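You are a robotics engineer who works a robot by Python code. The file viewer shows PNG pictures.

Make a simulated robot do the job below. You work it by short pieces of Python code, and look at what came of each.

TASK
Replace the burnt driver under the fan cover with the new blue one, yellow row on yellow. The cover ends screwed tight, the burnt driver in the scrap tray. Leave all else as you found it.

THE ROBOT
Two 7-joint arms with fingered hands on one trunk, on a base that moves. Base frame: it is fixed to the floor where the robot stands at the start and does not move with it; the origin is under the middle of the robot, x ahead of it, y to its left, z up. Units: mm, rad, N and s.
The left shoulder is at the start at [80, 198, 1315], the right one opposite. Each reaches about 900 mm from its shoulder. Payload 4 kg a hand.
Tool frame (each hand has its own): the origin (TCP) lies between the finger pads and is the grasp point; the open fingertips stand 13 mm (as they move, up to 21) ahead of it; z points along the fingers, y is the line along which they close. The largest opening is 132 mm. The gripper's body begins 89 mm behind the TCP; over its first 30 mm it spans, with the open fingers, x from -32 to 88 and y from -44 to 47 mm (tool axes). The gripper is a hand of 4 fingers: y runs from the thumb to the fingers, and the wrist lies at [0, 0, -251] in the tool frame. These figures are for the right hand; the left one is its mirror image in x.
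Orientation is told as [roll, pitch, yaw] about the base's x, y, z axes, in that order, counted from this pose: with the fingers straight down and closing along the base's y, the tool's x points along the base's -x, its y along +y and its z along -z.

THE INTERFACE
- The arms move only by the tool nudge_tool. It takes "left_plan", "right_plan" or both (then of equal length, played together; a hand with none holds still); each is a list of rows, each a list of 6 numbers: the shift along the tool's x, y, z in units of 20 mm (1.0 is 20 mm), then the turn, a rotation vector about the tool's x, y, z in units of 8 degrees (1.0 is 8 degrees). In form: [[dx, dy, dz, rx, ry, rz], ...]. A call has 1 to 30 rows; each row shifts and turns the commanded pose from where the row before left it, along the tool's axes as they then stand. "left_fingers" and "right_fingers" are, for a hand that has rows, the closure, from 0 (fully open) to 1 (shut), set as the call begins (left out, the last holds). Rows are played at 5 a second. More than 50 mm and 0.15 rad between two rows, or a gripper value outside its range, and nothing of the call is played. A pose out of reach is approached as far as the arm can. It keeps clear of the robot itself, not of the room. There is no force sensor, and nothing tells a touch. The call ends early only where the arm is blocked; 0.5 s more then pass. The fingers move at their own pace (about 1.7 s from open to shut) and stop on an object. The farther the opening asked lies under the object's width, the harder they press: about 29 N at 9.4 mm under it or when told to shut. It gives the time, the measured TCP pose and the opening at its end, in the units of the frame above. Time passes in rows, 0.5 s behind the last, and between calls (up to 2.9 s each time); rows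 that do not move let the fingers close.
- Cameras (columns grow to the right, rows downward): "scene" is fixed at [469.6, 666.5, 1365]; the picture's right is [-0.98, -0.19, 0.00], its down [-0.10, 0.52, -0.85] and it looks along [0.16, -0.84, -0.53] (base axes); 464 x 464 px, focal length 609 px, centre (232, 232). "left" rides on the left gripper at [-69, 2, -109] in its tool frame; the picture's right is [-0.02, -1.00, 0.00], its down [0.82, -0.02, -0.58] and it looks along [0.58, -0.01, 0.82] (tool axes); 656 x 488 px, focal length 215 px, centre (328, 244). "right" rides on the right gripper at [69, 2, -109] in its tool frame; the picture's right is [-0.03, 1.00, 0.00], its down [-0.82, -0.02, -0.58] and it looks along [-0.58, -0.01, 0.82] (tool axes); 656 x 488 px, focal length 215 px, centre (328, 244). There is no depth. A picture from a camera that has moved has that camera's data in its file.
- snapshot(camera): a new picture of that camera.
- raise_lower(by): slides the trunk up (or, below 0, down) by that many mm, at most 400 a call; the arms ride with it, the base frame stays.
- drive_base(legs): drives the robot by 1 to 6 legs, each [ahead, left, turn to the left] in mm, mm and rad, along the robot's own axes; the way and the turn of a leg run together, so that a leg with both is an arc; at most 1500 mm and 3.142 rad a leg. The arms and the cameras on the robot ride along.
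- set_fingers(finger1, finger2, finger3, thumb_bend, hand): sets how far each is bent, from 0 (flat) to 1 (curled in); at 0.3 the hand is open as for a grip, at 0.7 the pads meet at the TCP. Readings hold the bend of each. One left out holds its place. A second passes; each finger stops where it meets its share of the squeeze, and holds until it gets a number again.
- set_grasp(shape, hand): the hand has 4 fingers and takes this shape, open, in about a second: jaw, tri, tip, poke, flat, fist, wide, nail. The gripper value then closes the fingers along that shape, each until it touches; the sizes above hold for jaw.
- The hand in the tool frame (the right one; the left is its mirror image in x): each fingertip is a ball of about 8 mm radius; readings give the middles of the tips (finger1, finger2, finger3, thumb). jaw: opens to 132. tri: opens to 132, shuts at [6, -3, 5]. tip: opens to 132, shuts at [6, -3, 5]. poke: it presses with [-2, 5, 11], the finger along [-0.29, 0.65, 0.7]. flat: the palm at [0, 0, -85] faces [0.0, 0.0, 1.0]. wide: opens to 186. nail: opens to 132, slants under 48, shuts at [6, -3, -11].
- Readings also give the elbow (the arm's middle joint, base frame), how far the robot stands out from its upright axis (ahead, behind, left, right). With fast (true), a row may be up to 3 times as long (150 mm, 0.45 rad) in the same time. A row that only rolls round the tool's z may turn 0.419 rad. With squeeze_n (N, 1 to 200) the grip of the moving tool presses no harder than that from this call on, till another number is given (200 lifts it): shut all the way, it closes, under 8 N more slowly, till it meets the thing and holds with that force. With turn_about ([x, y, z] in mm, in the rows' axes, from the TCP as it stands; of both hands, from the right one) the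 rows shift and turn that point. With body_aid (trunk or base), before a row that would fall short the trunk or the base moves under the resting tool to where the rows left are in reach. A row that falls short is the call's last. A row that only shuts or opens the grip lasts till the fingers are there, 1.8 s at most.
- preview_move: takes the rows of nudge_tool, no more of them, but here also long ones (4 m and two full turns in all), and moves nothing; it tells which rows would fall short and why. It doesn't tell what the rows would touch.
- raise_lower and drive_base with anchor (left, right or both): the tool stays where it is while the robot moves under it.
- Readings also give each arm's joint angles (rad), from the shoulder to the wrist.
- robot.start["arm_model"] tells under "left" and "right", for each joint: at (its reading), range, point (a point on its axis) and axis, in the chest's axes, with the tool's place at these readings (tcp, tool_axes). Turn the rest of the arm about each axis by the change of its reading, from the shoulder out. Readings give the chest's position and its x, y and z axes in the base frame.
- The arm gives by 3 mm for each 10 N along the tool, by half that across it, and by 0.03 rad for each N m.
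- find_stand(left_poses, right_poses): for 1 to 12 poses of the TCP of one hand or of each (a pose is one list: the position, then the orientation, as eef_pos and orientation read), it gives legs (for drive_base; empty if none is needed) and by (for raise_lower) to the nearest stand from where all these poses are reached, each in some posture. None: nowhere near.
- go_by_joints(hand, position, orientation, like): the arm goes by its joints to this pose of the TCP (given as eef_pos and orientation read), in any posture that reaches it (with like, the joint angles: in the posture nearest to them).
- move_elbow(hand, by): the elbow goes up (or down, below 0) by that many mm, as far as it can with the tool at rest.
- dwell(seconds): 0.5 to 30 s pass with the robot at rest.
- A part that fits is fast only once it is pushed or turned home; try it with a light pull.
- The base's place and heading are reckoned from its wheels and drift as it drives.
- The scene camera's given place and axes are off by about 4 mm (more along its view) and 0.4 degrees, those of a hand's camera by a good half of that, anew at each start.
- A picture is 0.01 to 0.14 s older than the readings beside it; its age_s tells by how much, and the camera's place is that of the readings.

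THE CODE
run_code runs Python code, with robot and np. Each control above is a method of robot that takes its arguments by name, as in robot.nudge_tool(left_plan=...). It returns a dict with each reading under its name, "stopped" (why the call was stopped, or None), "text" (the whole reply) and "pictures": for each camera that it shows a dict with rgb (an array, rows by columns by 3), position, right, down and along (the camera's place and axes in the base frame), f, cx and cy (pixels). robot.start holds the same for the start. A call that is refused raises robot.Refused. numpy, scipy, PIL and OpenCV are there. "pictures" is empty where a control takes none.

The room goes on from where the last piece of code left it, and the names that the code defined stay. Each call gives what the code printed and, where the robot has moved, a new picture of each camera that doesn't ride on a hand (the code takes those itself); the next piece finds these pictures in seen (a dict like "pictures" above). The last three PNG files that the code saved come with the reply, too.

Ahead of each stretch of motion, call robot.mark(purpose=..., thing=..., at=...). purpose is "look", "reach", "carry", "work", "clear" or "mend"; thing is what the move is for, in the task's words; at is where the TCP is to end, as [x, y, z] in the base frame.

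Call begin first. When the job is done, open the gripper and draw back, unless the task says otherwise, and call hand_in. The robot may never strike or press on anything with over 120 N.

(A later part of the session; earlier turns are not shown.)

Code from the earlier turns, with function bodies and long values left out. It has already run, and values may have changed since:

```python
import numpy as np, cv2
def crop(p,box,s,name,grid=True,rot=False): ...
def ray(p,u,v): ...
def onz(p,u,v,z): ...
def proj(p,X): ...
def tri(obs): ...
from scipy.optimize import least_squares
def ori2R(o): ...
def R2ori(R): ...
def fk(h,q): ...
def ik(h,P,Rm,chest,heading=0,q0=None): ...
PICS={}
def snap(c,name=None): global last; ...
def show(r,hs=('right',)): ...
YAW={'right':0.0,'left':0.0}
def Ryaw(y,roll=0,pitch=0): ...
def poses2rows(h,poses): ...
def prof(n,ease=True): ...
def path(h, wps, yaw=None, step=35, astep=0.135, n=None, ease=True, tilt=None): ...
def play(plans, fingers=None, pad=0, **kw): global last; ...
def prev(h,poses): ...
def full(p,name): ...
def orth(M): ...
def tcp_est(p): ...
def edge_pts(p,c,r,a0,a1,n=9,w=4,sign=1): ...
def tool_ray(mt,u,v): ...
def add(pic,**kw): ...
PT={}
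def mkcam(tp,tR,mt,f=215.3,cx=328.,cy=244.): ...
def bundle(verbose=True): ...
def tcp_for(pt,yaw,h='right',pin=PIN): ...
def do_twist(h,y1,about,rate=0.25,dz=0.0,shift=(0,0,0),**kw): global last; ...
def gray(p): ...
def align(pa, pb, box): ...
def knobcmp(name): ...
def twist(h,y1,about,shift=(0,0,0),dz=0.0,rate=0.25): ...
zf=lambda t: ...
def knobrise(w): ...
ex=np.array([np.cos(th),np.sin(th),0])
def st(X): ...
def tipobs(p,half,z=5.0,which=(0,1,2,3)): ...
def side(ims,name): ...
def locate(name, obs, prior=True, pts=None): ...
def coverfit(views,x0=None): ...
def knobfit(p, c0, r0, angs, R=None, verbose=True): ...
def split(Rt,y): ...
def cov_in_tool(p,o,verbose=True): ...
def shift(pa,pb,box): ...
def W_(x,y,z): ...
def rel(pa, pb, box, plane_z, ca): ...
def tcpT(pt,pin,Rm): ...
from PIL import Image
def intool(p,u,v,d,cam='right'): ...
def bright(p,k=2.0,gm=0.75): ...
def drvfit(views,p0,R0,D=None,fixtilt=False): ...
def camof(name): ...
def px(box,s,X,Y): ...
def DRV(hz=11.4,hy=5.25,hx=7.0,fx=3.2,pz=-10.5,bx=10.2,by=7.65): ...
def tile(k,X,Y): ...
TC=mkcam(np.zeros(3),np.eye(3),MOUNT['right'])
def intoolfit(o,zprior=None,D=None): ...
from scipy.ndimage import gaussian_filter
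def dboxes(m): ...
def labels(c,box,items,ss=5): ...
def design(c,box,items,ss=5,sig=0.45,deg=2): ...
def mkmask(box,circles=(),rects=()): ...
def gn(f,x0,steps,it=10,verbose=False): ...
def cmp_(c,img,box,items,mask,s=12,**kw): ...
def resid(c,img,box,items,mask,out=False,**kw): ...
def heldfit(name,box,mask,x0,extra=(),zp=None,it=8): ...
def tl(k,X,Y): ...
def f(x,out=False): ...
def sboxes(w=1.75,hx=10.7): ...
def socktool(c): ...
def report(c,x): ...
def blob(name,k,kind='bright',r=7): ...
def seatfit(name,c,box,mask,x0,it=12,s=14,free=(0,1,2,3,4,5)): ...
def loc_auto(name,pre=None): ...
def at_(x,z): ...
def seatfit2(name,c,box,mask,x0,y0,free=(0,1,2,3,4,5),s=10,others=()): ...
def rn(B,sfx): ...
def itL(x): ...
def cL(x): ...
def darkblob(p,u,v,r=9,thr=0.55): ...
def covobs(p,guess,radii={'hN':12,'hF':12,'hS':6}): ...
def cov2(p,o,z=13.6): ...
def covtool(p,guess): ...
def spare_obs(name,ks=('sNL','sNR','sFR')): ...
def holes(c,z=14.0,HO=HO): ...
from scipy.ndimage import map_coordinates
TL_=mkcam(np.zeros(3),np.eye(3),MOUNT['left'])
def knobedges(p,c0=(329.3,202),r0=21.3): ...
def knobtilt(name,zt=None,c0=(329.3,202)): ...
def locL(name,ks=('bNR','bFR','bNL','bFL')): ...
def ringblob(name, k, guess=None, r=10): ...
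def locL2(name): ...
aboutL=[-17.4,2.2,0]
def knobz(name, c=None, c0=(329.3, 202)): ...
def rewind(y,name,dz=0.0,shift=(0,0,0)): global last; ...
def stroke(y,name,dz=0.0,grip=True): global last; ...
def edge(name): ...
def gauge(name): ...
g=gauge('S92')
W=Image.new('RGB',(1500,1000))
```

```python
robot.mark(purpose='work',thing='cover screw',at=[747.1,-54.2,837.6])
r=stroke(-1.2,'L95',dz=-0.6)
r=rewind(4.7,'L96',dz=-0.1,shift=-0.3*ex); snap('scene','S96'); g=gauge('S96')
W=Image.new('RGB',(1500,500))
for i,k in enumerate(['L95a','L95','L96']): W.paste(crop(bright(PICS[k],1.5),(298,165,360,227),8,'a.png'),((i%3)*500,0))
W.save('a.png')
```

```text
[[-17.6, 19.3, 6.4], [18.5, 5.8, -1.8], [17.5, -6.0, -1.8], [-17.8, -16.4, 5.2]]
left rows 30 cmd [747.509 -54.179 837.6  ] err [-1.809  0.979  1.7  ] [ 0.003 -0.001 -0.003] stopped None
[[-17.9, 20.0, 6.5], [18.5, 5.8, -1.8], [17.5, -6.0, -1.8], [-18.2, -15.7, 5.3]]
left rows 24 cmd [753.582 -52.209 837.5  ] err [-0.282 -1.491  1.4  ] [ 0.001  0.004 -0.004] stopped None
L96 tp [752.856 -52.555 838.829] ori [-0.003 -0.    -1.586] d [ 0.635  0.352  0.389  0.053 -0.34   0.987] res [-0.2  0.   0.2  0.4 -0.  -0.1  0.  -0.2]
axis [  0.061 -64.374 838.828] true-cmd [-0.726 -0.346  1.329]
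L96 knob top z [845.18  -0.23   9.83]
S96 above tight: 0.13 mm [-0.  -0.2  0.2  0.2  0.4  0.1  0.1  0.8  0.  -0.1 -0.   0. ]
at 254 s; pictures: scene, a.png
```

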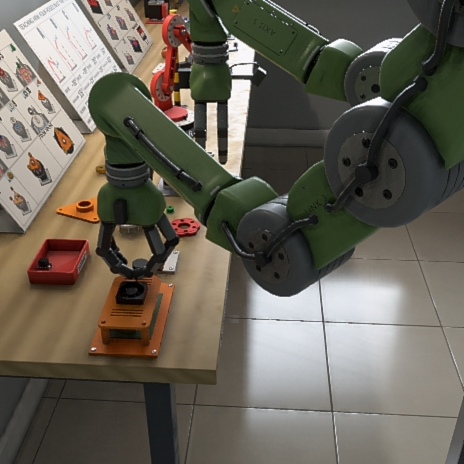

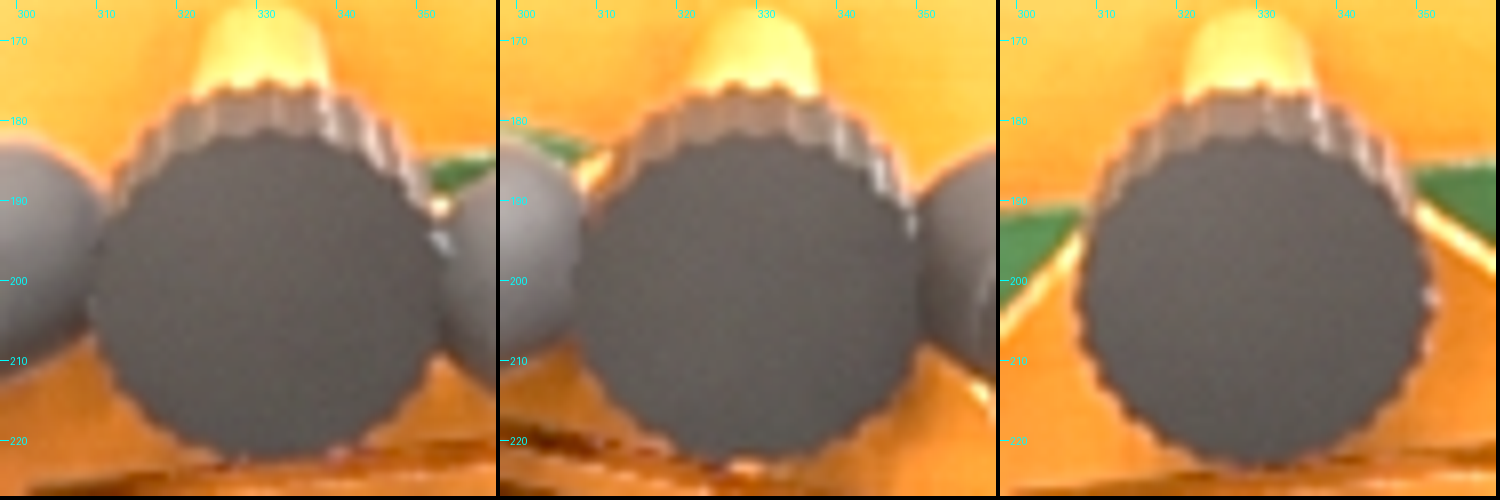

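```python
def flutes(name,N=None,ctr=None):
    p=PICS[name]; g=(p['rgb'].astype(float)[:,:,0]); 
    ang=np.deg2rad(np.arange(-58,58.1,0.5))   # far rim, about the tool's +x
    def prof_(x):
        out=[]
        for a in ang:
            rr=np.arange(10,14.5,0.05); X=np.c_[x[0]+rr*np.cos(a),x[1]+rr*np.sin(a),np.full(len(rr),2.0)]-TL_['position']
            w=X@TL_['along']; u=328+215.3*(X@TL_['right'])/w; v=244+215.3*(X@TL_['down'])/w
            s=map_coordinates(g,[v-.5,u-.5],order=3); out.append(rr[np.argmax(np.gradient(gaussian_filter(s,4)))])
        return np.array(out)
    r_=prof_([-17.2,2.0]); r_=r_-np.polyval(np.polyfit(ang,r_,3),ang); r_=np.clip(r_,-.4,.4)
    if N is None: return {n:round(abs((r_*np.exp(1j*n*ang)).mean()),3) for n in range(22,38,2)}
    z=(r_*np.exp(1j*N*ang)).mean(); return np.angle(z)/N,abs(z)
for k in ['L25','L83','L85','L96']: print(k,flutes(k))
robot.mark(purpose='work',thing='cover screw',at=[float(v) for v in twist('left',2.2,aboutL)[0][-1][0]])
last=robot.set_fingers(finger1=0.665,thumb_bend=0.66,hand='left'); print(last['left_fingertips']); snap('left','L97a')
r=do_twist('left',2.2,aboutL,rate=0.21,dz=-0.3,fast=True,squeeze_n=200); print(r['left_fingertips']); snap('left','L97')
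W=Image.new('RGB',(1600,620))
for i,k in enumerate(['L97a','L97']): W.paste(crop(bright(PICS[k],1.5),(280,165,380,240),8,'a.png'),(i*800,0))
W.save('a.png')
```

```text
L25 {22: np.float64(0.027), 24: np.float64(0.1), 26: np.float64(0.103), 28: np.float64(0.024), 30: np.float64(0.012), 32: np.float64(0.026), 34: np.float64(0.011), 36: np.float64(0.018)}
L83 {22: np.float64(0.003), 24: np.float64(0.084), 26: np.float64(0.085), 28: np.float64(0.007), 30: np.float64(0.011), 32: np.float64(0.02), 34: np.float64(0.009), 36: np.float64(0.006)}
L85 {22: np.float64(0.021), 24: np.float64(0.089), 26: np.float64(0.09), 28: np.float64(0.011), 30: np.float64(0.03), 32: np.float64(0.017), 34: np.float64(0.02), 36: np.float64(0.005)}
L96 {22: np.float64(0.02), 24: np.float64(0.088), 26: np.float64(0.096), 28: np.float64(0.007), 30: np.float64(0.029), 32: np.float64(0.012), 34: np.float64(0.013), 36: np.float64(0.024)}
[[-17.6, 21.2, 6.3], [18.5, 5.8, -1.8], [17.5, -6.0, -1.8], [-18.5, -15.1, 4.9]]
left rows 13 cmd [767.585 -82.408 837.2  ] err [-2.785  0.008  2.3  ] [ 0.001  0.003 -0.008] stopped None
[[-17.5, 19.5, 7.2], [17.8, 4.9, -3.6], [18.2, -5.1, -3.8], [-17.7, -17.7, 6.4]]
at 258 s; pictures: scene, a.png
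```

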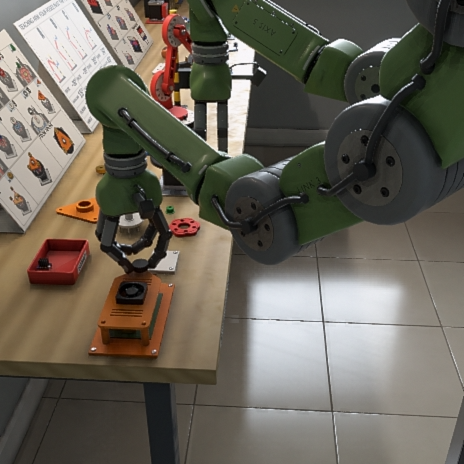

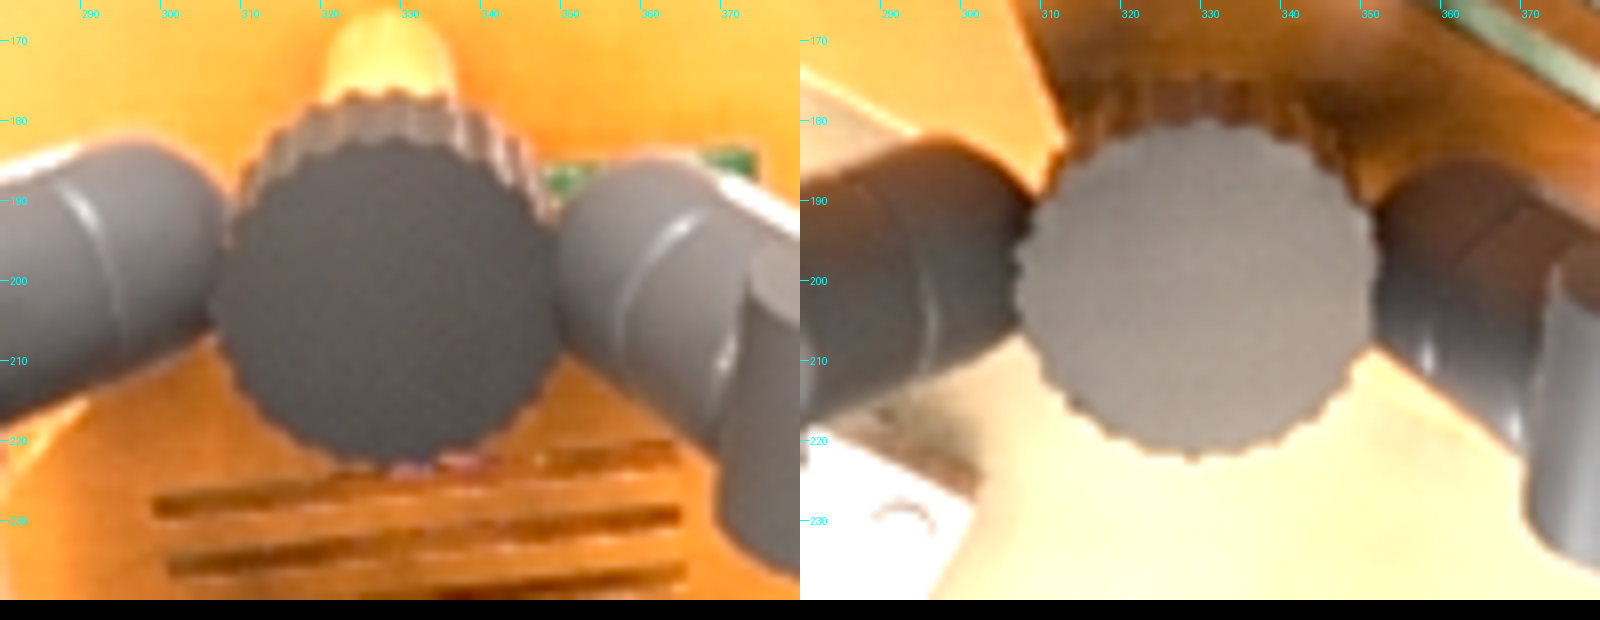

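```python
r=do_twist('left',0.06,aboutL,rate=0.15,dz=-0.2,fast=True); print(r['left_fingertips']); snap('left','L98'); snap('scene','S98')
for k in ['L97a','L97','L98']: print(k,flutes(k,25))
W=Image.new('RGB',(1600,620))
for i,k in enumerate(['L97','L98']): W.paste(crop(bright(PICS[k],1.5),(280,165,380,240),8,'a.png'),(i*800,0))
W.save('a.png')
```

```text
left rows 16 cmd [738.33  -72.875 837.   ] err [-1.43   0.675  1.1  ] [-0.003 -0.    -0.008] stopped None
[[-17.5, 19.5, 7.2], [17.8, 4.9, -3.6], [18.2, -5.1, -3.8], [-22.3, -16.2, 6.6]]
L97a (np.float64(0.04854701511989162), np.float64(0.10642806090498166))
L97 (np.float64(0.007506036480953402), np.float64(0.08008522025404217))
L98 (np.float64(-0.09045669455268815), np.float64(0.026654749978490645))
at 262 s; pictures: scene, a.png
```

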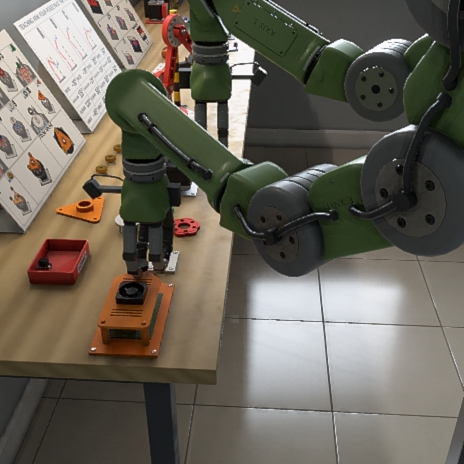

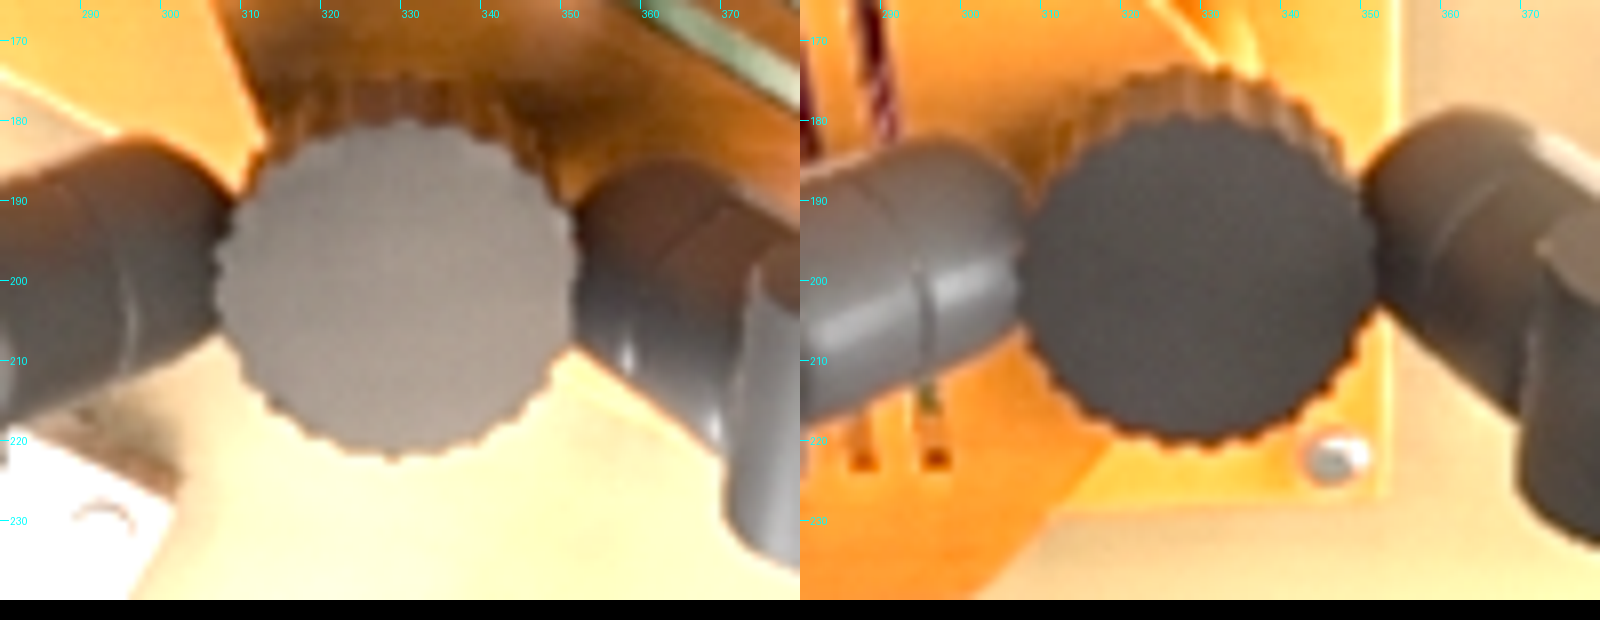

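```python
def flutes(name,N=25):
    p=PICS[name]; g=(p['rgb'].astype(float)[:,:,0]); ang=np.deg2rad(np.arange(-62,62.1,0.5)); x=np.array([-17.6,2.0]); 
    def prof_(x,lo,hi):
        out=[]
        for a in ang:
            rr=np.arange(lo,hi,0.04); X=np.c_[x[0]+rr*np.cos(a),x[1]+rr*np.sin(a),np.full(len(rr),2.0)]-TL_['position']
            w=X@TL_['along']; u=328+215.3*(X@TL_['right'])/w; v=244+215.3*(X@TL_['down'])/w
            s=map_coordinates(g,[v-.5,u-.5],order=3); out.append(rr[np.argmax(np.gradient(gaussian_filter(s,5)))])
        return np.array(out)
    for lo,hi in ((10,14.5),(11,13),(11.2,12.8)):
        r_=prof_(x,lo,hi); s=least_squares(lambda d: r_-12-d[0]*np.cos(ang)-d[1]*np.sin(ang),[0,0],loss='soft_l1',f_scale=0.2); x=x+s.x
    r_=np.clip(s.fun,-.35,.35); z=(r_*np.exp(1j*N*ang)).mean()
    print(name,'centre',np.round(x,2),'flute phase %.3f rad (period 0.251) amp %.3f'%(np.angle(z)/N,abs(z)),'hand yaw %.3f'%p['ori'][2]); return np.angle(z)/N
for k in ['L97a','L97','L98']: flutes(k)
r=do_twist('left',0.06-0.377,aboutL,rate=0.13,dz=0.0,fast=True); print(r['left_fingertips']); snap('left','L99'); flutes('L99')
W=Image.new('RGB',(1600,620))
for i,k in enumerate(['L98','L99']): W.paste(crop(bright(PICS[k],1.5),(280,165,380,240),8,'a.png'),(i*800,0))
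W.save('a.png')
```

```text
L97a centre [-16.41   2.5 ] flute phase 0.014 rad (period 0.251) amp 0.084 hand yaw -1.589
L97 centre [-17.09   1.96] flute phase 0.011 rad (period 0.251) amp 0.071 hand yaw 2.192
L98 centre [-17.94   2.28] flute phase -0.121 rad (period 0.251) amp 0.084 hand yaw 0.052
left rows 4 cmd [738.348 -66.302 837.   ] err [-1.648 -0.198  2.2  ] [-0.002  0.001 -0.006] stopped None
[[-18.6, 21.2, 7.1], [17.8, 4.9, -3.6], [18.2, -5.1, -3.8], [-17.8, -16.4, 5.6]]
L99 centre [-17.33   2.64] flute phase 0.021 rad (period 0.251) amp 0.071 hand yaw -0.323
at 263 s; pictures: scene, a.png
```

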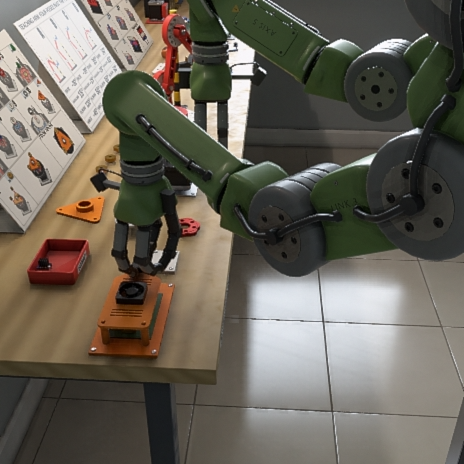

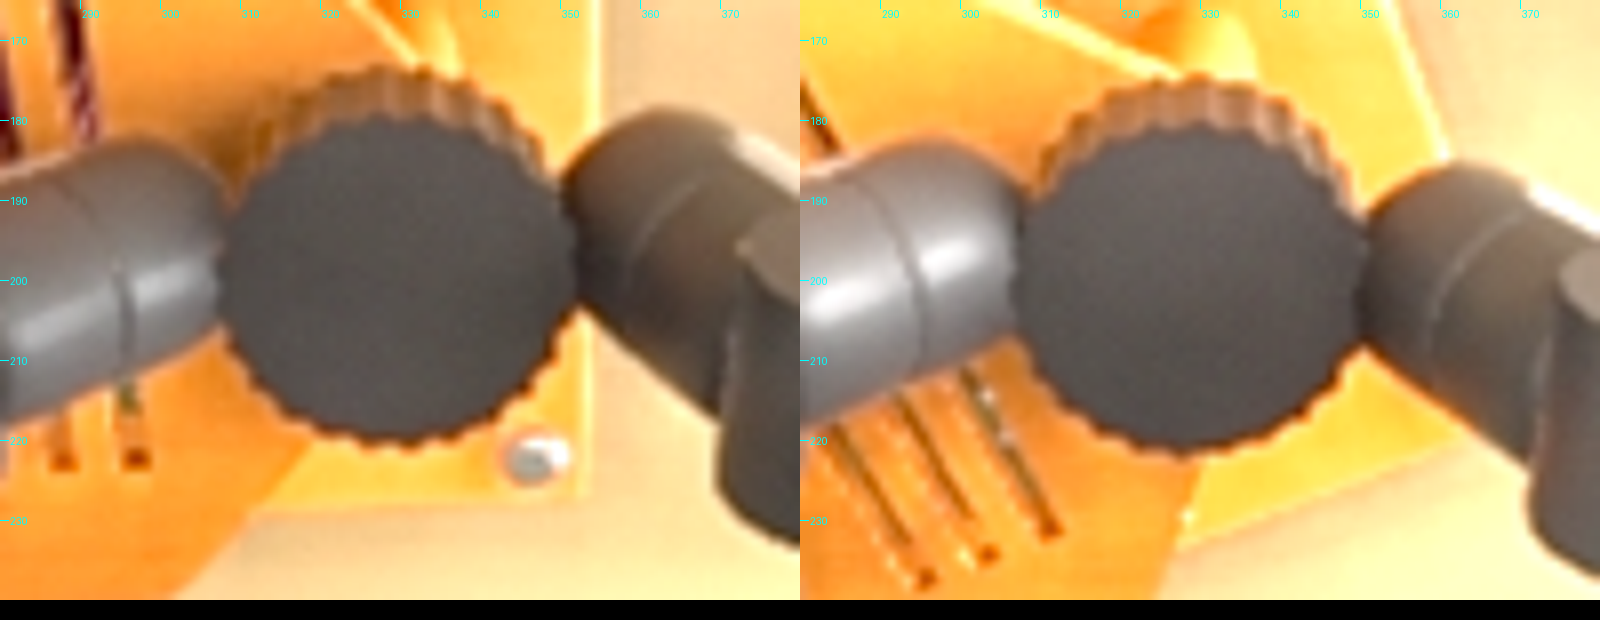

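```python
r=do_twist('left',YAW['left']-0.19,aboutL,rate=0.1,dz=0.0,fast=True); print(r['left_fingertips']); snap('left','L100'); flutes('L100')
for k in ['L91a','L91','L93a','L93','L95a','L95']: flutes(k)
W=Image.new('RGB',(1600,620))
for i,k in enumerate(['L99','L100']): W.paste(crop(bright(PICS[k],1.5),(280,165,380,240),8,'a.png'),(i*800,0))
W.save('a.png')
```

```text
left rows 3 cmd [739.287 -63.11  837.   ] err [-0.987 -0.19   0.9  ] [-0.     0.004  0.   ] stopped None
[[-18.6, 21.2, 7.1], [17.8, 4.9, -3.6], [18.2, -5.1, -3.8], [-19.5, -15.4, 6.4]]
L100 centre [-16.97   2.84] flute phase 0.115 rad (period 0.251) amp 0.087 hand yaw -0.507
L91a centre [-14.77   1.43] flute phase 0.123 rad (period 0.251) amp 0.036 hand yaw -1.584
L91 centre [-15.74   2.07] flute phase 0.095 rad (period 0.251) amp 0.076 hand yaw -1.200
L93a centre [-14.62   1.5 ] flute phase 0.012 rad (period 0.251) amp 0.059 hand yaw -1.588
L93 centre [-16.52   1.36] flute phase 0.052 rad (period 0.251) amp 0.047 hand yaw -1.207
L95a centre [-16.74   0.98] flute phase -0.043 rad (period 0.251) amp 0.052 hand yaw -1.589
L95 centre [-16.7    2.25] flute phase 0.111 rad (period 0.251) amp 0.074 hand yaw -1.203
at 264 s; pictures: scene, a.png
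```

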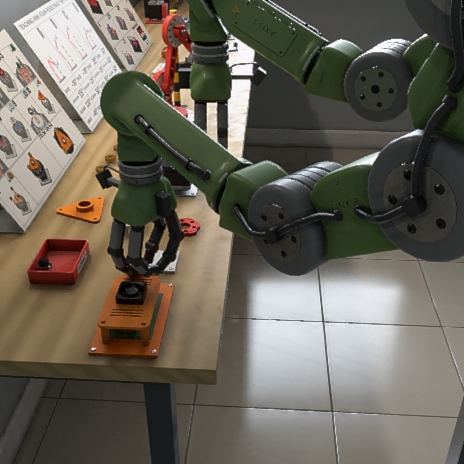

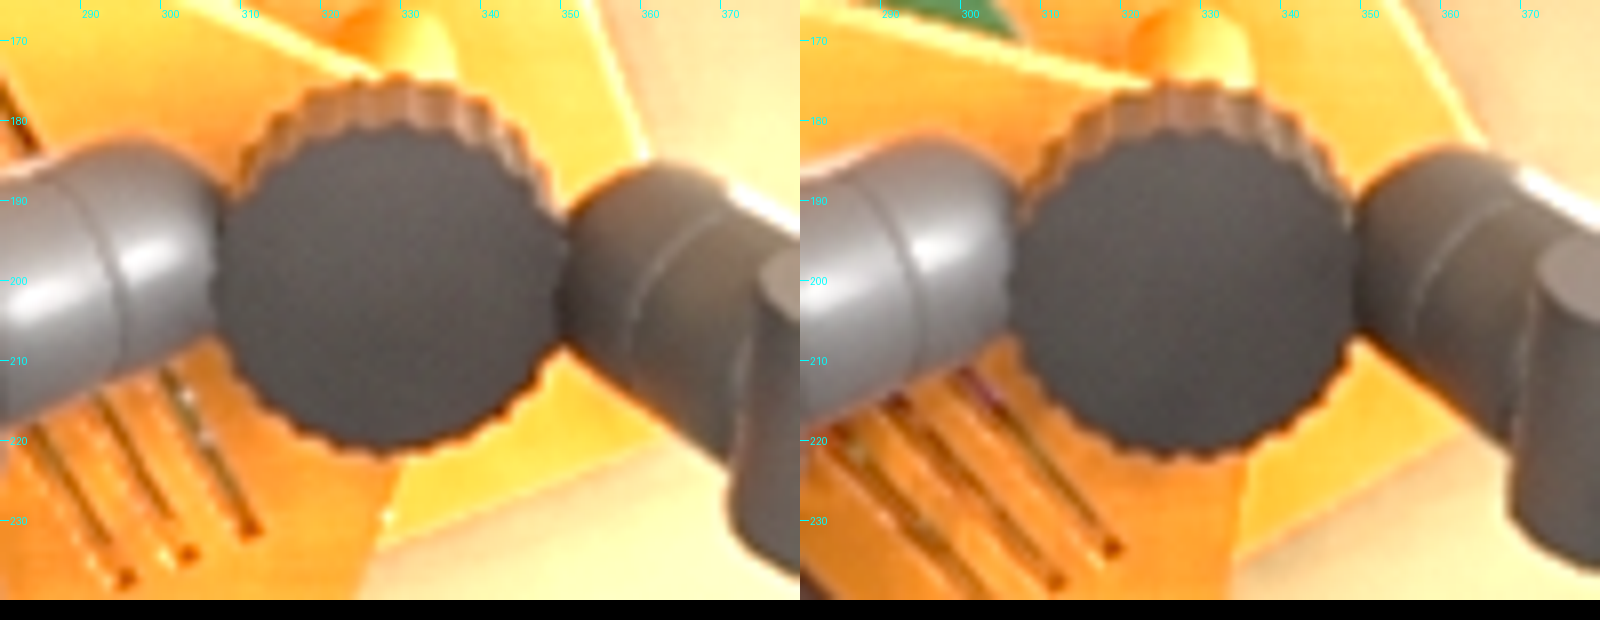

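```python
last=robot.set_fingers(finger1=0.75,thumb_bend=0.685,hand='left'); print(last['left_fingertips'],last['left_eef_pos']); snap('left','L101'); f0=flutes('L101')
r=do_twist('left',YAW['left']-0.44,aboutL,rate=0.11,dz=0.0,fast=True); print(r['left_fingertips']); snap('left','L102'); f1=flutes('L102')
dy=PICS['L101']['ori'][2]-PICS['L102']['ori'][2]; per=2*np.pi/25
print('hand turned',dy,'knob turned (mod period)',((f1-f0+dy)+per/2)%per-per/2)
W=Image.new('RGB',(1600,620))
for i,k in enumerate(['L101','L102']): W.paste(crop(bright(PICS[k],1.5),(280,165,380,240),8,'a.png'),(i*800,0))
W.save('a.png')
```

```text
[[-17.5, 23.2, 7.6], [17.8, 4.9, -3.6], [18.2, -5.1, -3.8], [-20.1, -11.8, 5.2]] [736.4, -65.4, 838.2]
L101 centre [-17.66   5.59] flute phase 0.097 rad (period 0.251) amp 0.087 hand yaw -0.513
left rows 6 cmd [743.617 -56.797 837.   ] err [-0.317 -0.003  1.3  ] [ 0.     0.003 -0.002] stopped None
[[-18.5, 20.9, 6.4], [17.8, 4.9, -3.6], [18.2, -5.1, -3.8], [-18.1, -16.1, 7.1]]
L102 centre [-16.87   2.17] flute phase 0.116 rad (period 0.251) amp 0.063 hand yaw -0.949
hand turned 0.43599999999999994 knob turned (mod period) -0.04790007516432354
at 267 s; pictures: scene, a.png
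```

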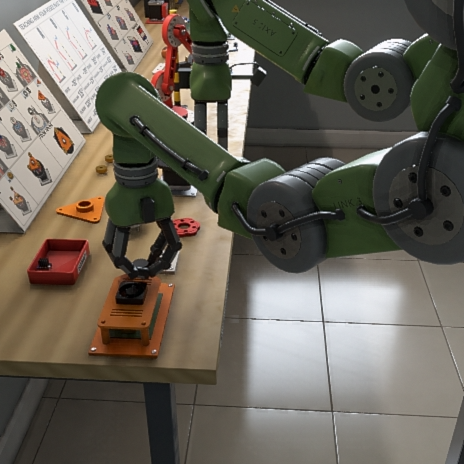

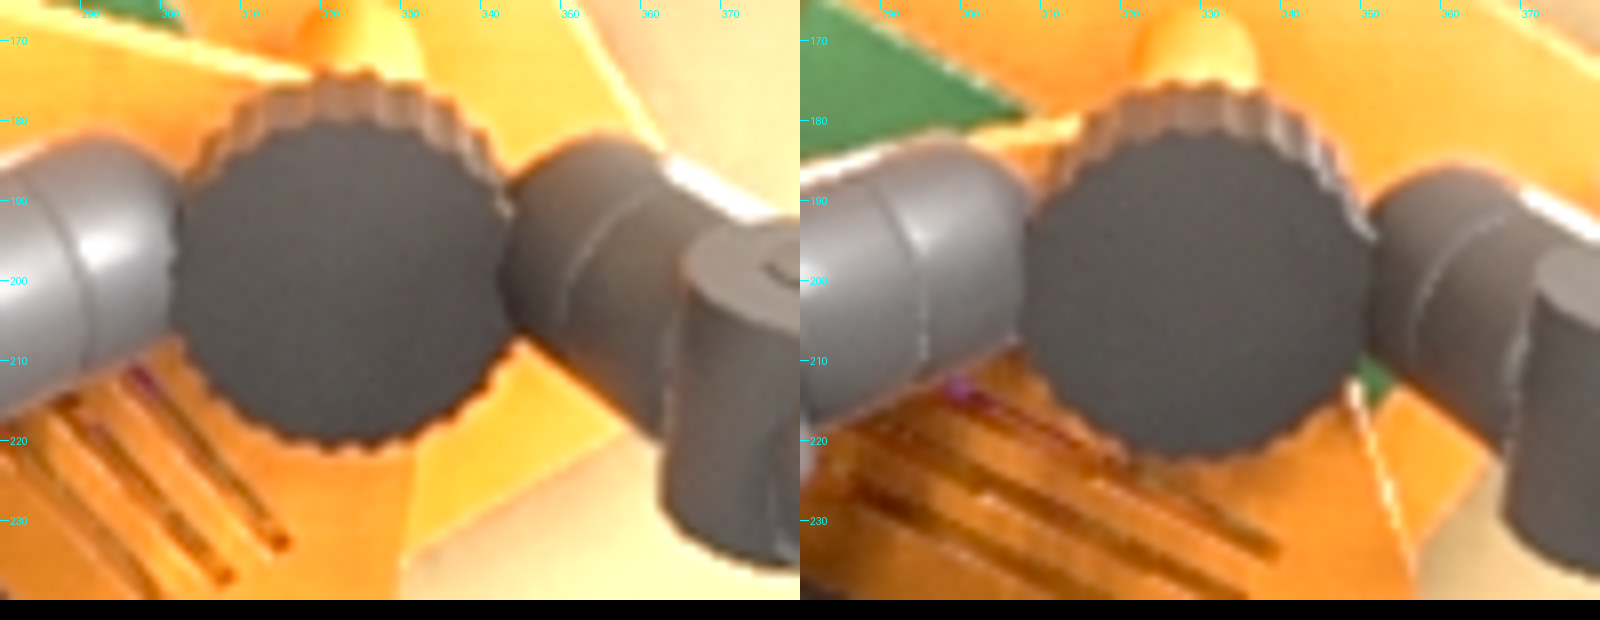

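```python
def rimprof(name,z,ctr,angs,sign=1,ch=0):
    g=PICS[name]['rgb'].astype(float)[:,:,ch]; out=[]
    for a in angs:
        rr=np.arange(10.8,13.2,0.04); X=np.c_[ctr[0]+rr*np.cos(a),ctr[1]+rr*np.sin(a),np.full(len(rr),z)]-TL_['position']
        w=X@TL_['along']; u=328+215.3*(X@TL_['right'])/w; v=244+215.3*(X@TL_['down'])/w
        out.append(map_coordinates(g,[v-.5,u-.5],order=3))
    return np.array(out).T
angs=np.deg2rad(np.arange(-180,180,0.5))
ims=[]
for k,z,ctr in [('L25',-1.2,(-18.2,2.3)),('L97',2,(-17.09,1.96))]:
    A=rimprof(k,z,ctr,angs,ch=2 if k=='L25' else 0); s=A[15:45].mean(0); s=s-gaussian_filter(s,14,mode='wrap'); s=s/np.sqrt(gaussian_filter(s**2,30,mode='wrap'))
    sg=np.where(np.abs(angs)<np.deg2rad(95),-1,1) 
    print(k,{n:round(abs((s*sg*np.exp(1j*n*angs)).mean()),2) for n in range(21,30)})
    ims.append(np.clip(A*2,0,255).astype(np.uint8))
Image.fromarray(np.vstack(ims)).resize((1440,480),Image.BICUBIC).save('b.png')
snap('scene','S102'); gauge('S102')
W=Image.new('RGB',(1600,530))
for i,k in enumerate(['S0','S96','S102']): W.paste(crop(bright(PICS[k],1.7),(127,250,153,276),20,'a.png'),(i*530,0))
W.save('a.png')
```

```text
L25 {21: np.float64(0.24), 22: np.float64(0.11), 23: np.float64(0.11), 24: np.float64(0.44), 25: np.float64(0.1), 26: np.float64(0.05), 27: np.float64(0.06), 28: np.float64(0.03), 29: np.float64(0.07)}
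L97 {21: np.float64(0.03), 22: np.float64(0.15), 23: np.float64(0.16), 24: np.float64(0.45), 25: np.float64(0.05), 26: np.float64(0.04), 27: np.float64(0.03), 28: np.float64(0.08), 29: np.float64(0.05)}
S102 above tight: -0.08 mm [-0.  -0.2 -0.4 -0.1 -0.1 -0.4 -0.1  0.2  0.  -0.1  0.1  0.1]
at 267 s; pictures: b.png, a.png
```

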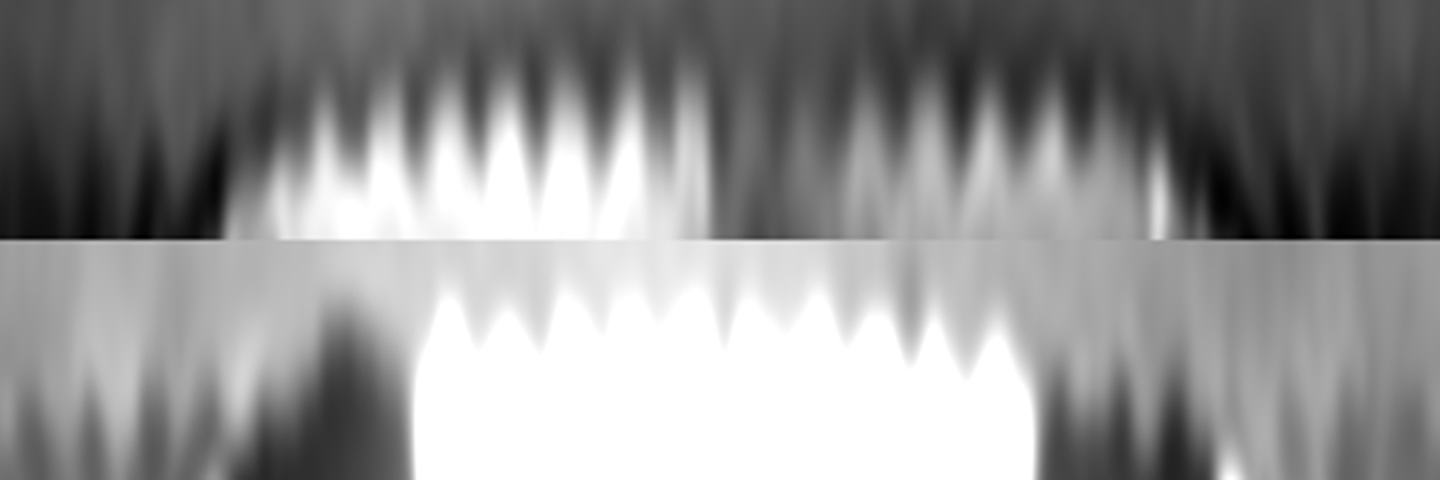

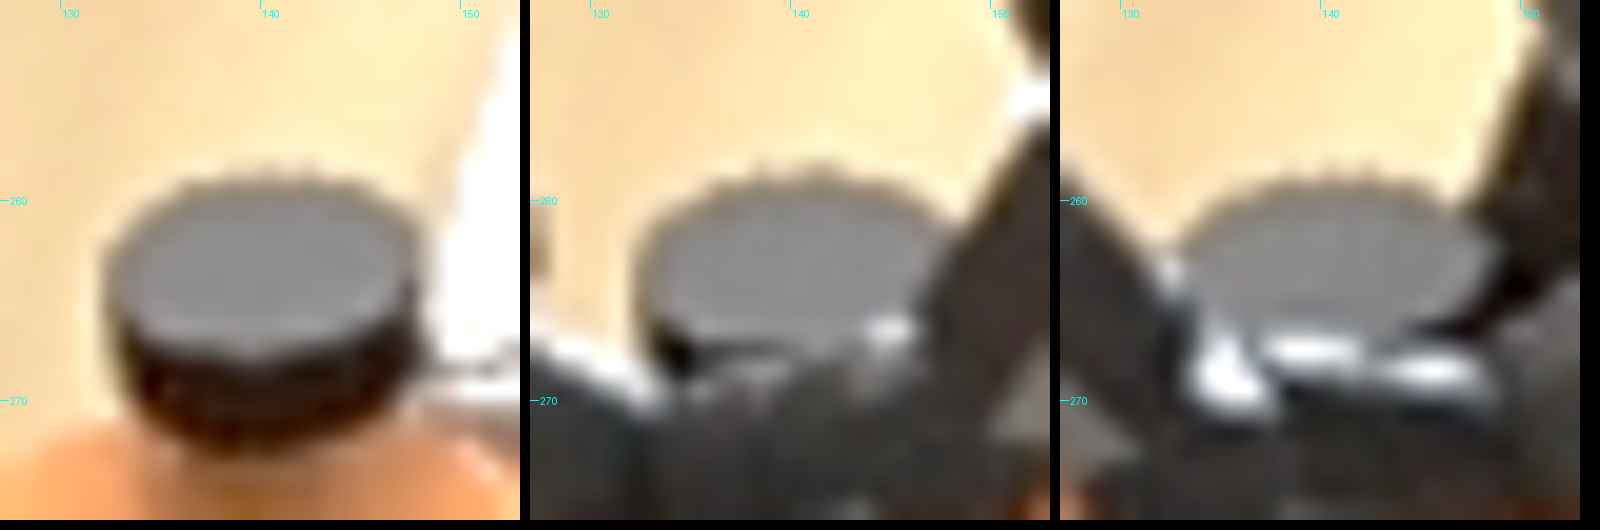

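```python
def flutes2(name):
    p=PICS[name]; g=p['rgb'].astype(float)[:,:,0]
    def edge_r(x,ang,z,lo,hi):
        out=[]
        for a in ang:
            rr=np.arange(lo,hi,0.04); X=np.c_[x[0]+rr*np.cos(a),x[1]+rr*np.sin(a),np.full(len(rr),z)]-TL_['position']
            w=X@TL_['along']; u=328+215.3*(X@TL_['right'])/w; v=244+215.3*(X@TL_['down'])/w
            s=map_coordinates(g,[v-.5,u-.5],order=3); out.append(rr[np.argmax(np.gradient(gaussian_filter(s,5)))])
        return np.array(out)
    ph=[]; x=np.array([-17.3,3.0])
    for ang,z in ((np.deg2rad(np.arange(-52.5,52.5,.5)),2.0),(np.deg2rad(np.arange(127.5,232.5,.5)),12.0)):
        for lo,hi in (((9,15),(10.8,13.2),(11.2,12.8)) if z==2 else ((10.6,13.4),(11.2,12.8))):
            r_=edge_r(x,ang,z,lo,hi); s=least_squares(lambda d: r_-12-d[0]*np.cos(ang)-d[1]*np.sin(ang),[0,0],loss='soft_l1',f_scale=0.2)
            if z==2: x=x+s.x
            else: x=x+s.x*[1,0]
        q=(np.clip(s.fun,-.35,.35)*np.exp(24j*ang)).mean(); ph.append(q)
    yaw=R2ori(tcp_est(p)[1])[2]; w=[q*np.exp(-24j*yaw) for q in ph]
    both=np.sqrt(w[0]/abs(w[0])*w[1]/abs(w[1])); both*=np.sign((both*np.conj(w[0]+w[1])).real)
    print(name,'yaw %.3f'%yaw,'world phase far %.3f near %.3f mean %.3f'%(np.angle(w[0])/24,np.angle(w[1])/24,np.angle(both)/24),'amp',np.round(np.abs(ph),3))
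for k in ['L94','L95a','L95','L96','L97a','L97','L98','L99','L100','L101','L102']: flutes2(k)
```

```text
L94 yaw -1.584 world phase far -0.026 near -0.049 mean -0.038 amp [0.042 0.101]
L95a yaw -1.588 world phase far -0.031 near -0.036 mean -0.033 amp [0.068 0.104]
L95 yaw -1.203 world phase far 0.014 near 0.029 mean 0.021 amp [0.098 0.118]
L96 yaw -1.587 world phase far 0.038 near 0.023 mean 0.030 amp [0.086 0.097]
L97a yaw -1.589 world phase far 0.034 near 0.021 mean 0.028 amp [0.097 0.118]
L97 yaw 2.191 world phase far -0.082 near -0.116 mean -0.099 amp [0.101 0.019]
L98 yaw 0.052 world phase far 0.087 near 0.097 mean 0.092 amp [0.11  0.094]
L99 yaw -0.323 world phase far 0.076 near 0.095 mean 0.086 amp [0.083 0.094]
L100 yaw -0.508 world phase far 0.103 near 0.099 mean 0.101 amp [0.112 0.086]
L101 yaw -0.513 world phase far 0.080 near 0.094 mean 0.087 amp [0.106 0.116]
L102 yaw -0.949 world phase far 0.012 near -0.003 mean 0.004 amp [0.099 0.091]
at 267 s; pictures: none, as the robot has not moved
```

```python
r=do_twist('left',YAW['left']-0.2,aboutL,rate=0.1,dz=0.0,fast=True); print(r['left_fingertips'],{k:v for k,v in r.items() if 'left joints allow' in k}); snap('left','L103'); flutes2('L103')
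snap('left','L103b'); flutes2('L103b')
W=Image.new('RGB',(1600,620))
for i,k in enumerate(['L102','L103']): W.paste(crop(bright(PICS[k],1.5),(280,165,380,240),8,'a.png'),(i*800,0))
W.save('a.png')
```

```text
left rows 3 cmd [746.406 -54.679 837.   ] err [-0.206  0.779  1.6  ] [-0.001  0.005  0.001] stopped None
[[-18.5, 20.9, 6.4], [17.8, 4.9, -3.6], [18.2, -5.1, -3.8], [-14.4, -13.6, 5.9]] {"left joints allow a turn about the tool's z of": [0.175, -6.109]}
L103 yaw -1.146 world phase far 0.091 near 0.084 mean 0.088 amp [0.095 0.109]
L103b yaw -1.146 world phase far 0.091 near 0.087 mean 0.089 amp [0.094 0.109]
at 268 s; pictures: scene, a.png
```

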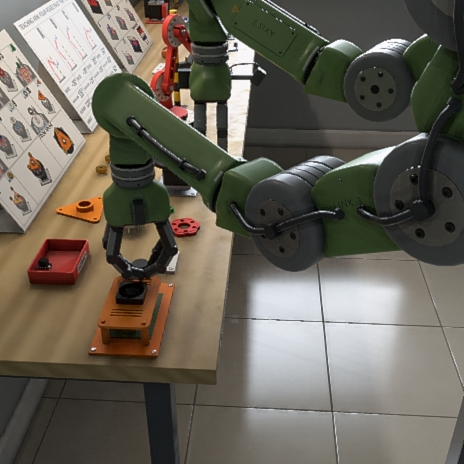

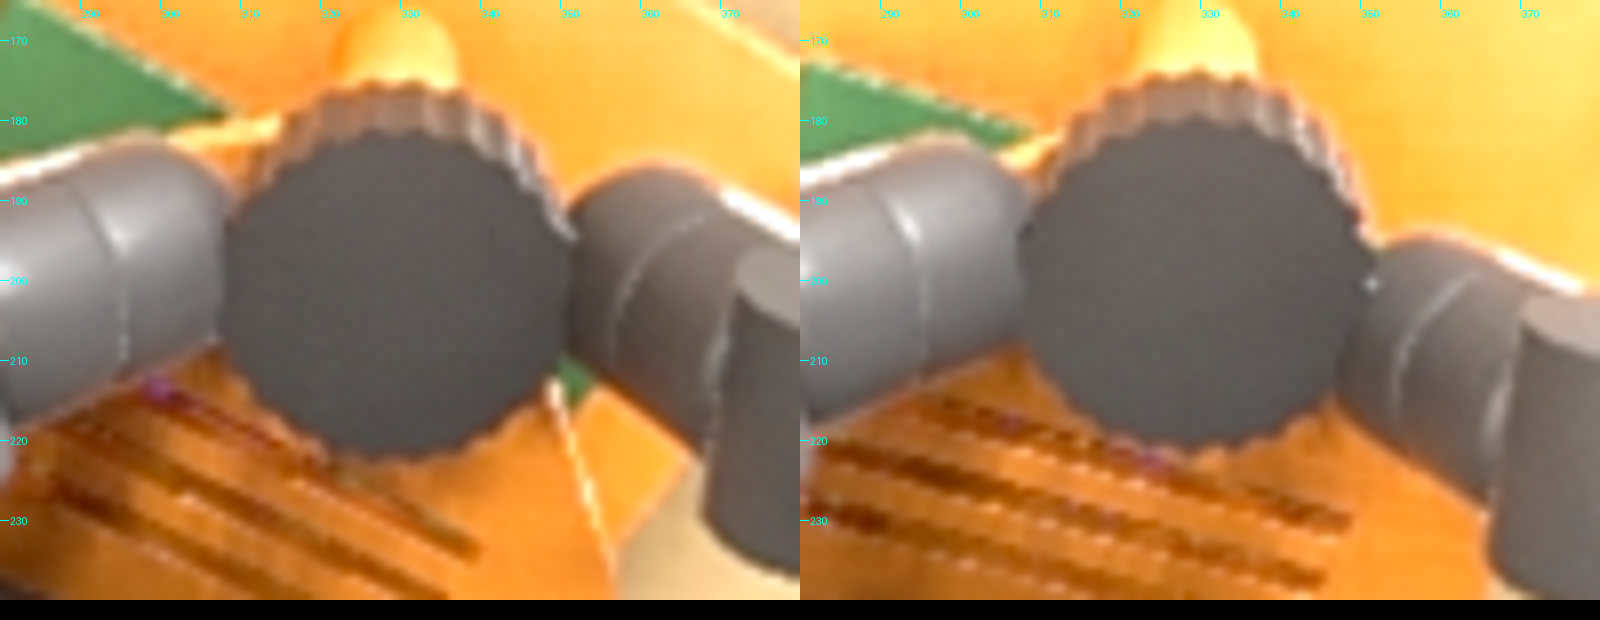

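```python
def flutes3(name,x0,zt):
    p=PICS[name]; cam=TC if p['cam']=='right' else TL_; sg=1 if p['cam']=='left' else -1; g=p['rgb'].astype(float)[:,:,0]
    def edge_r(x,ang,z,lo,hi):
        out=[]
        for a in ang:
            rr=np.arange(lo,hi,0.04); X=np.c_[x[0]+rr*np.cos(a),x[1]+rr*np.sin(a),np.full(len(rr),z)]-cam['position']
            w=X@cam['along']; u=328+215.3*(X@cam['right'])/w; v=244+215.3*(X@cam['down'])/w
            s=map_coordinates(g,[v-.5,u-.5],order=3); out.append(rr[np.argmax(np.gradient(gaussian_filter(s,5)))])
        return np.array(out)
    ph=[]; x=np.array(x0,float); a0=np.deg2rad(np.arange(-52.5,52.5,.5))+(0 if sg>0 else np.pi)
    for j,(ang,z) in enumerate(((a0,zt),(a0+np.pi,zt+10))):
        for lo,hi in (((9,15),(10.8,13.2),(11.2,12.8)) if j==0 else ((10.6,13.4),(11.2,12.8))):
            r_=edge_r(x,ang,z,lo,hi); s=least_squares(lambda d: r_-12-d[0]*np.cos(ang)-d[1]*np.sin(ang),[0,0],loss='soft_l1',f_scale=0.2)
            x=x+s.x*([1,1] if j==0 else [1,0])
        ph.append((np.clip(s.fun,-.35,.35)*np.exp(24j*ang)).mean())
    yaw=R2ori(tcp_est(p)[1])[2]; w=[q*np.exp(-24j*yaw) for q in ph]
    print(name,'tcp',p['tcp'],'yaw %.3f'%yaw,'world phase far %.3f near %.3f'%(np.angle(w[0])/24,np.angle(w[1])/24),'amp',np.round(np.abs(ph),3),np.round(x,1))
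for k in ['R4','R5','R6','R7']:
    c=camof(k); t=c['tR'].T@(PT['knob']-c['tp']); flutes3(k,t[:2],t[2])
snap('scene','S103'); gauge('S103')
W=Image.new('RGB',(1600,1060))
for i,k in enumerate(['S0','S102','S103']): W.paste(crop(bright(PICS[k],1.7),(127,250,153,276),20,'a.png'),(i*530,0))
for i,k in enumerate(['R5','R6','R7']): W.paste(crop(bright(PICS[k],1.5),(288,165,376,240),6,'a.png'),(i*530,540))
W.save('a.png')
```

```text
R4 tcp [752.3 -71.2 886.1] yaw -1.848 world phase far 0.025 near -0.003 amp [0.094 0.077] [1.2 0.6]
R5 tcp [749.1 -88.2 837. ] yaw -1.849 world phase far 0.010 near 0.009 amp [0.103 0.051] [19.2 -1.1]
R6 tcp [744.1 -86.  837.3] yaw -1.842 world phase far 0.010 near 0.003 amp [0.116 0.096] [18.5  5.3]
R7 tcp [748.1 -86.3 840.1] yaw -1.849 world phase far 0.007 near -0.012 amp [0.104 0.068] [18.   1.2]
S103 above tight: -0.13 mm [-0.2 -0.1 -0.6 -0.1 -0.2 -0.1 -0.3  0.5 -0.3 -0.  -0.4  0.2]
at 268 s; pictures: a.png
```

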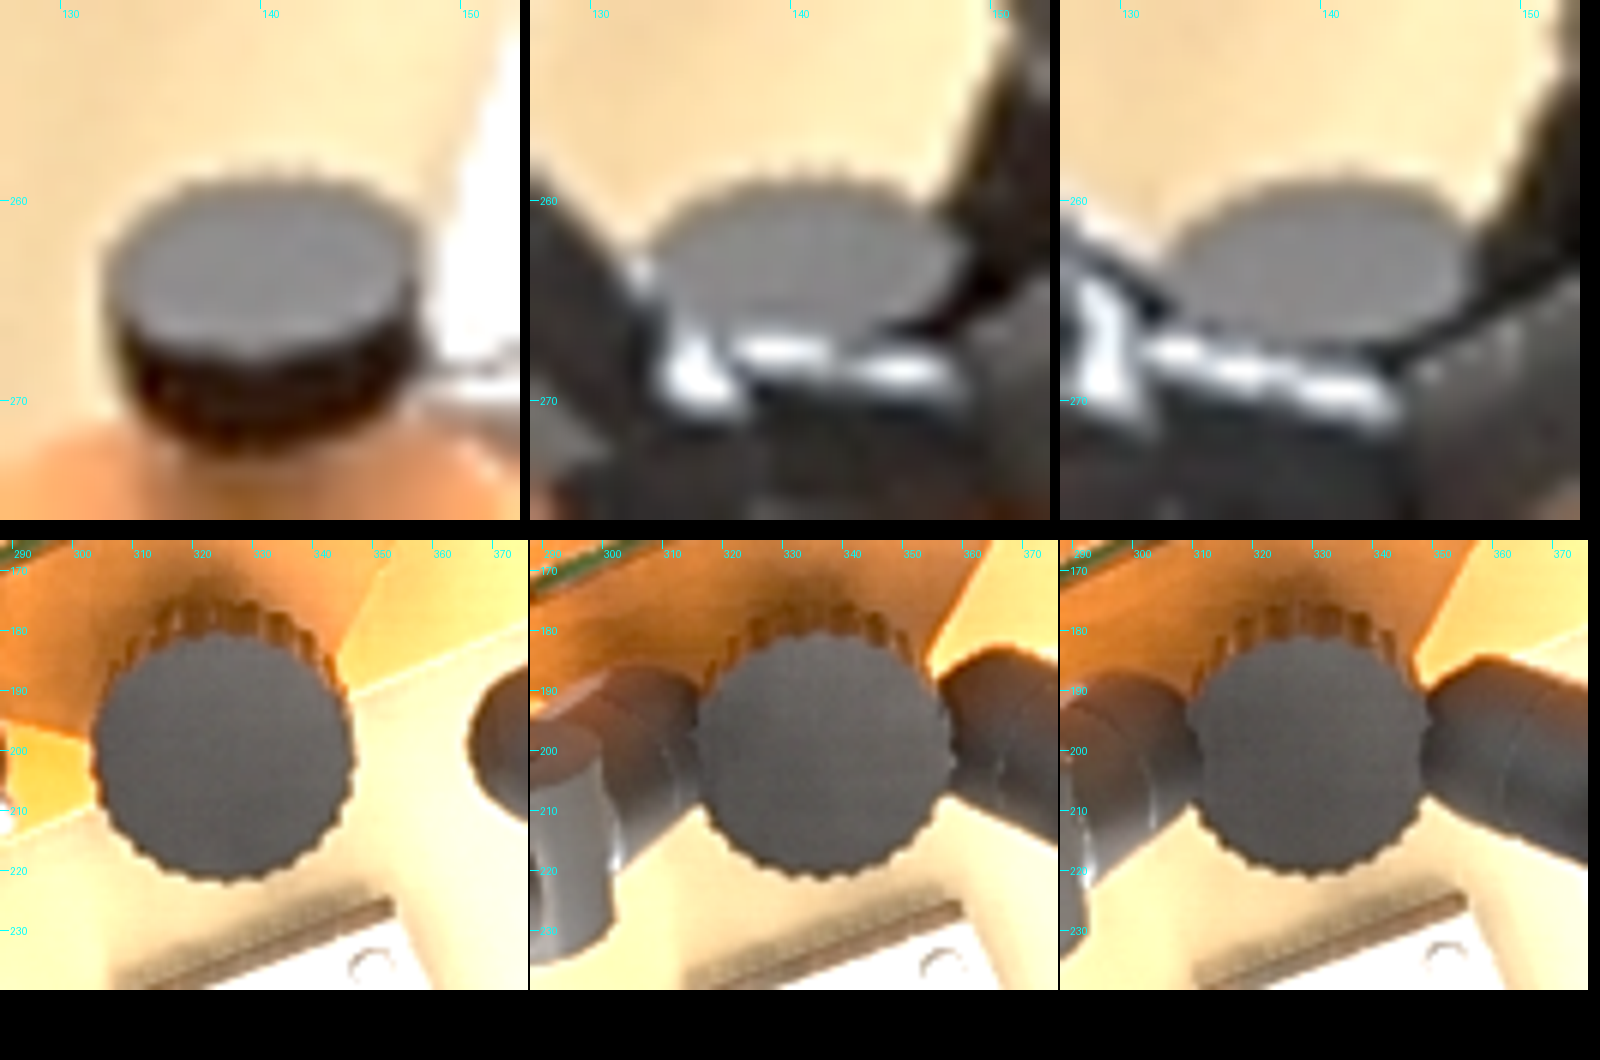

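```python
robot.mark(purpose='clear',thing='cover screw',at=[680.,130.,960.])
last=robot.set_fingers(finger1=0.54,thumb_bend=0.565,hand='left'); print(last['left_fingertips'])
snap('left','L104'); flutes2('L104'); snap('scene','S104'); gauge('S104')
W=Image.new('RGB',(1400,620))
W.paste(crop(bright(PICS['L104'],1.5),(280,165,380,240),8,'a.png'),(0,0)); W.paste(crop(bright(PICS['S104'],1.7),(127,250,153,276),20,'a.png'),(820,0)); W.save('a.png')
```

```text
[[-17.6, 35.2, 5.1], [17.8, 4.9, -3.6], [18.2, -5.1, -3.8], [-17.9, -30.5, 5.0]]
L104 yaw -1.151 world phase far 0.067 near 0.063 mean 0.065 amp [0.069 0.106]
S104 above tight: -0.12 mm [-0.4 -0.2 -0.4 -0.1 -0.  -0.3 -0.3  0.5 -0.3  0.  -0.2  0.2]
at 269 s; pictures: scene, a.png
```

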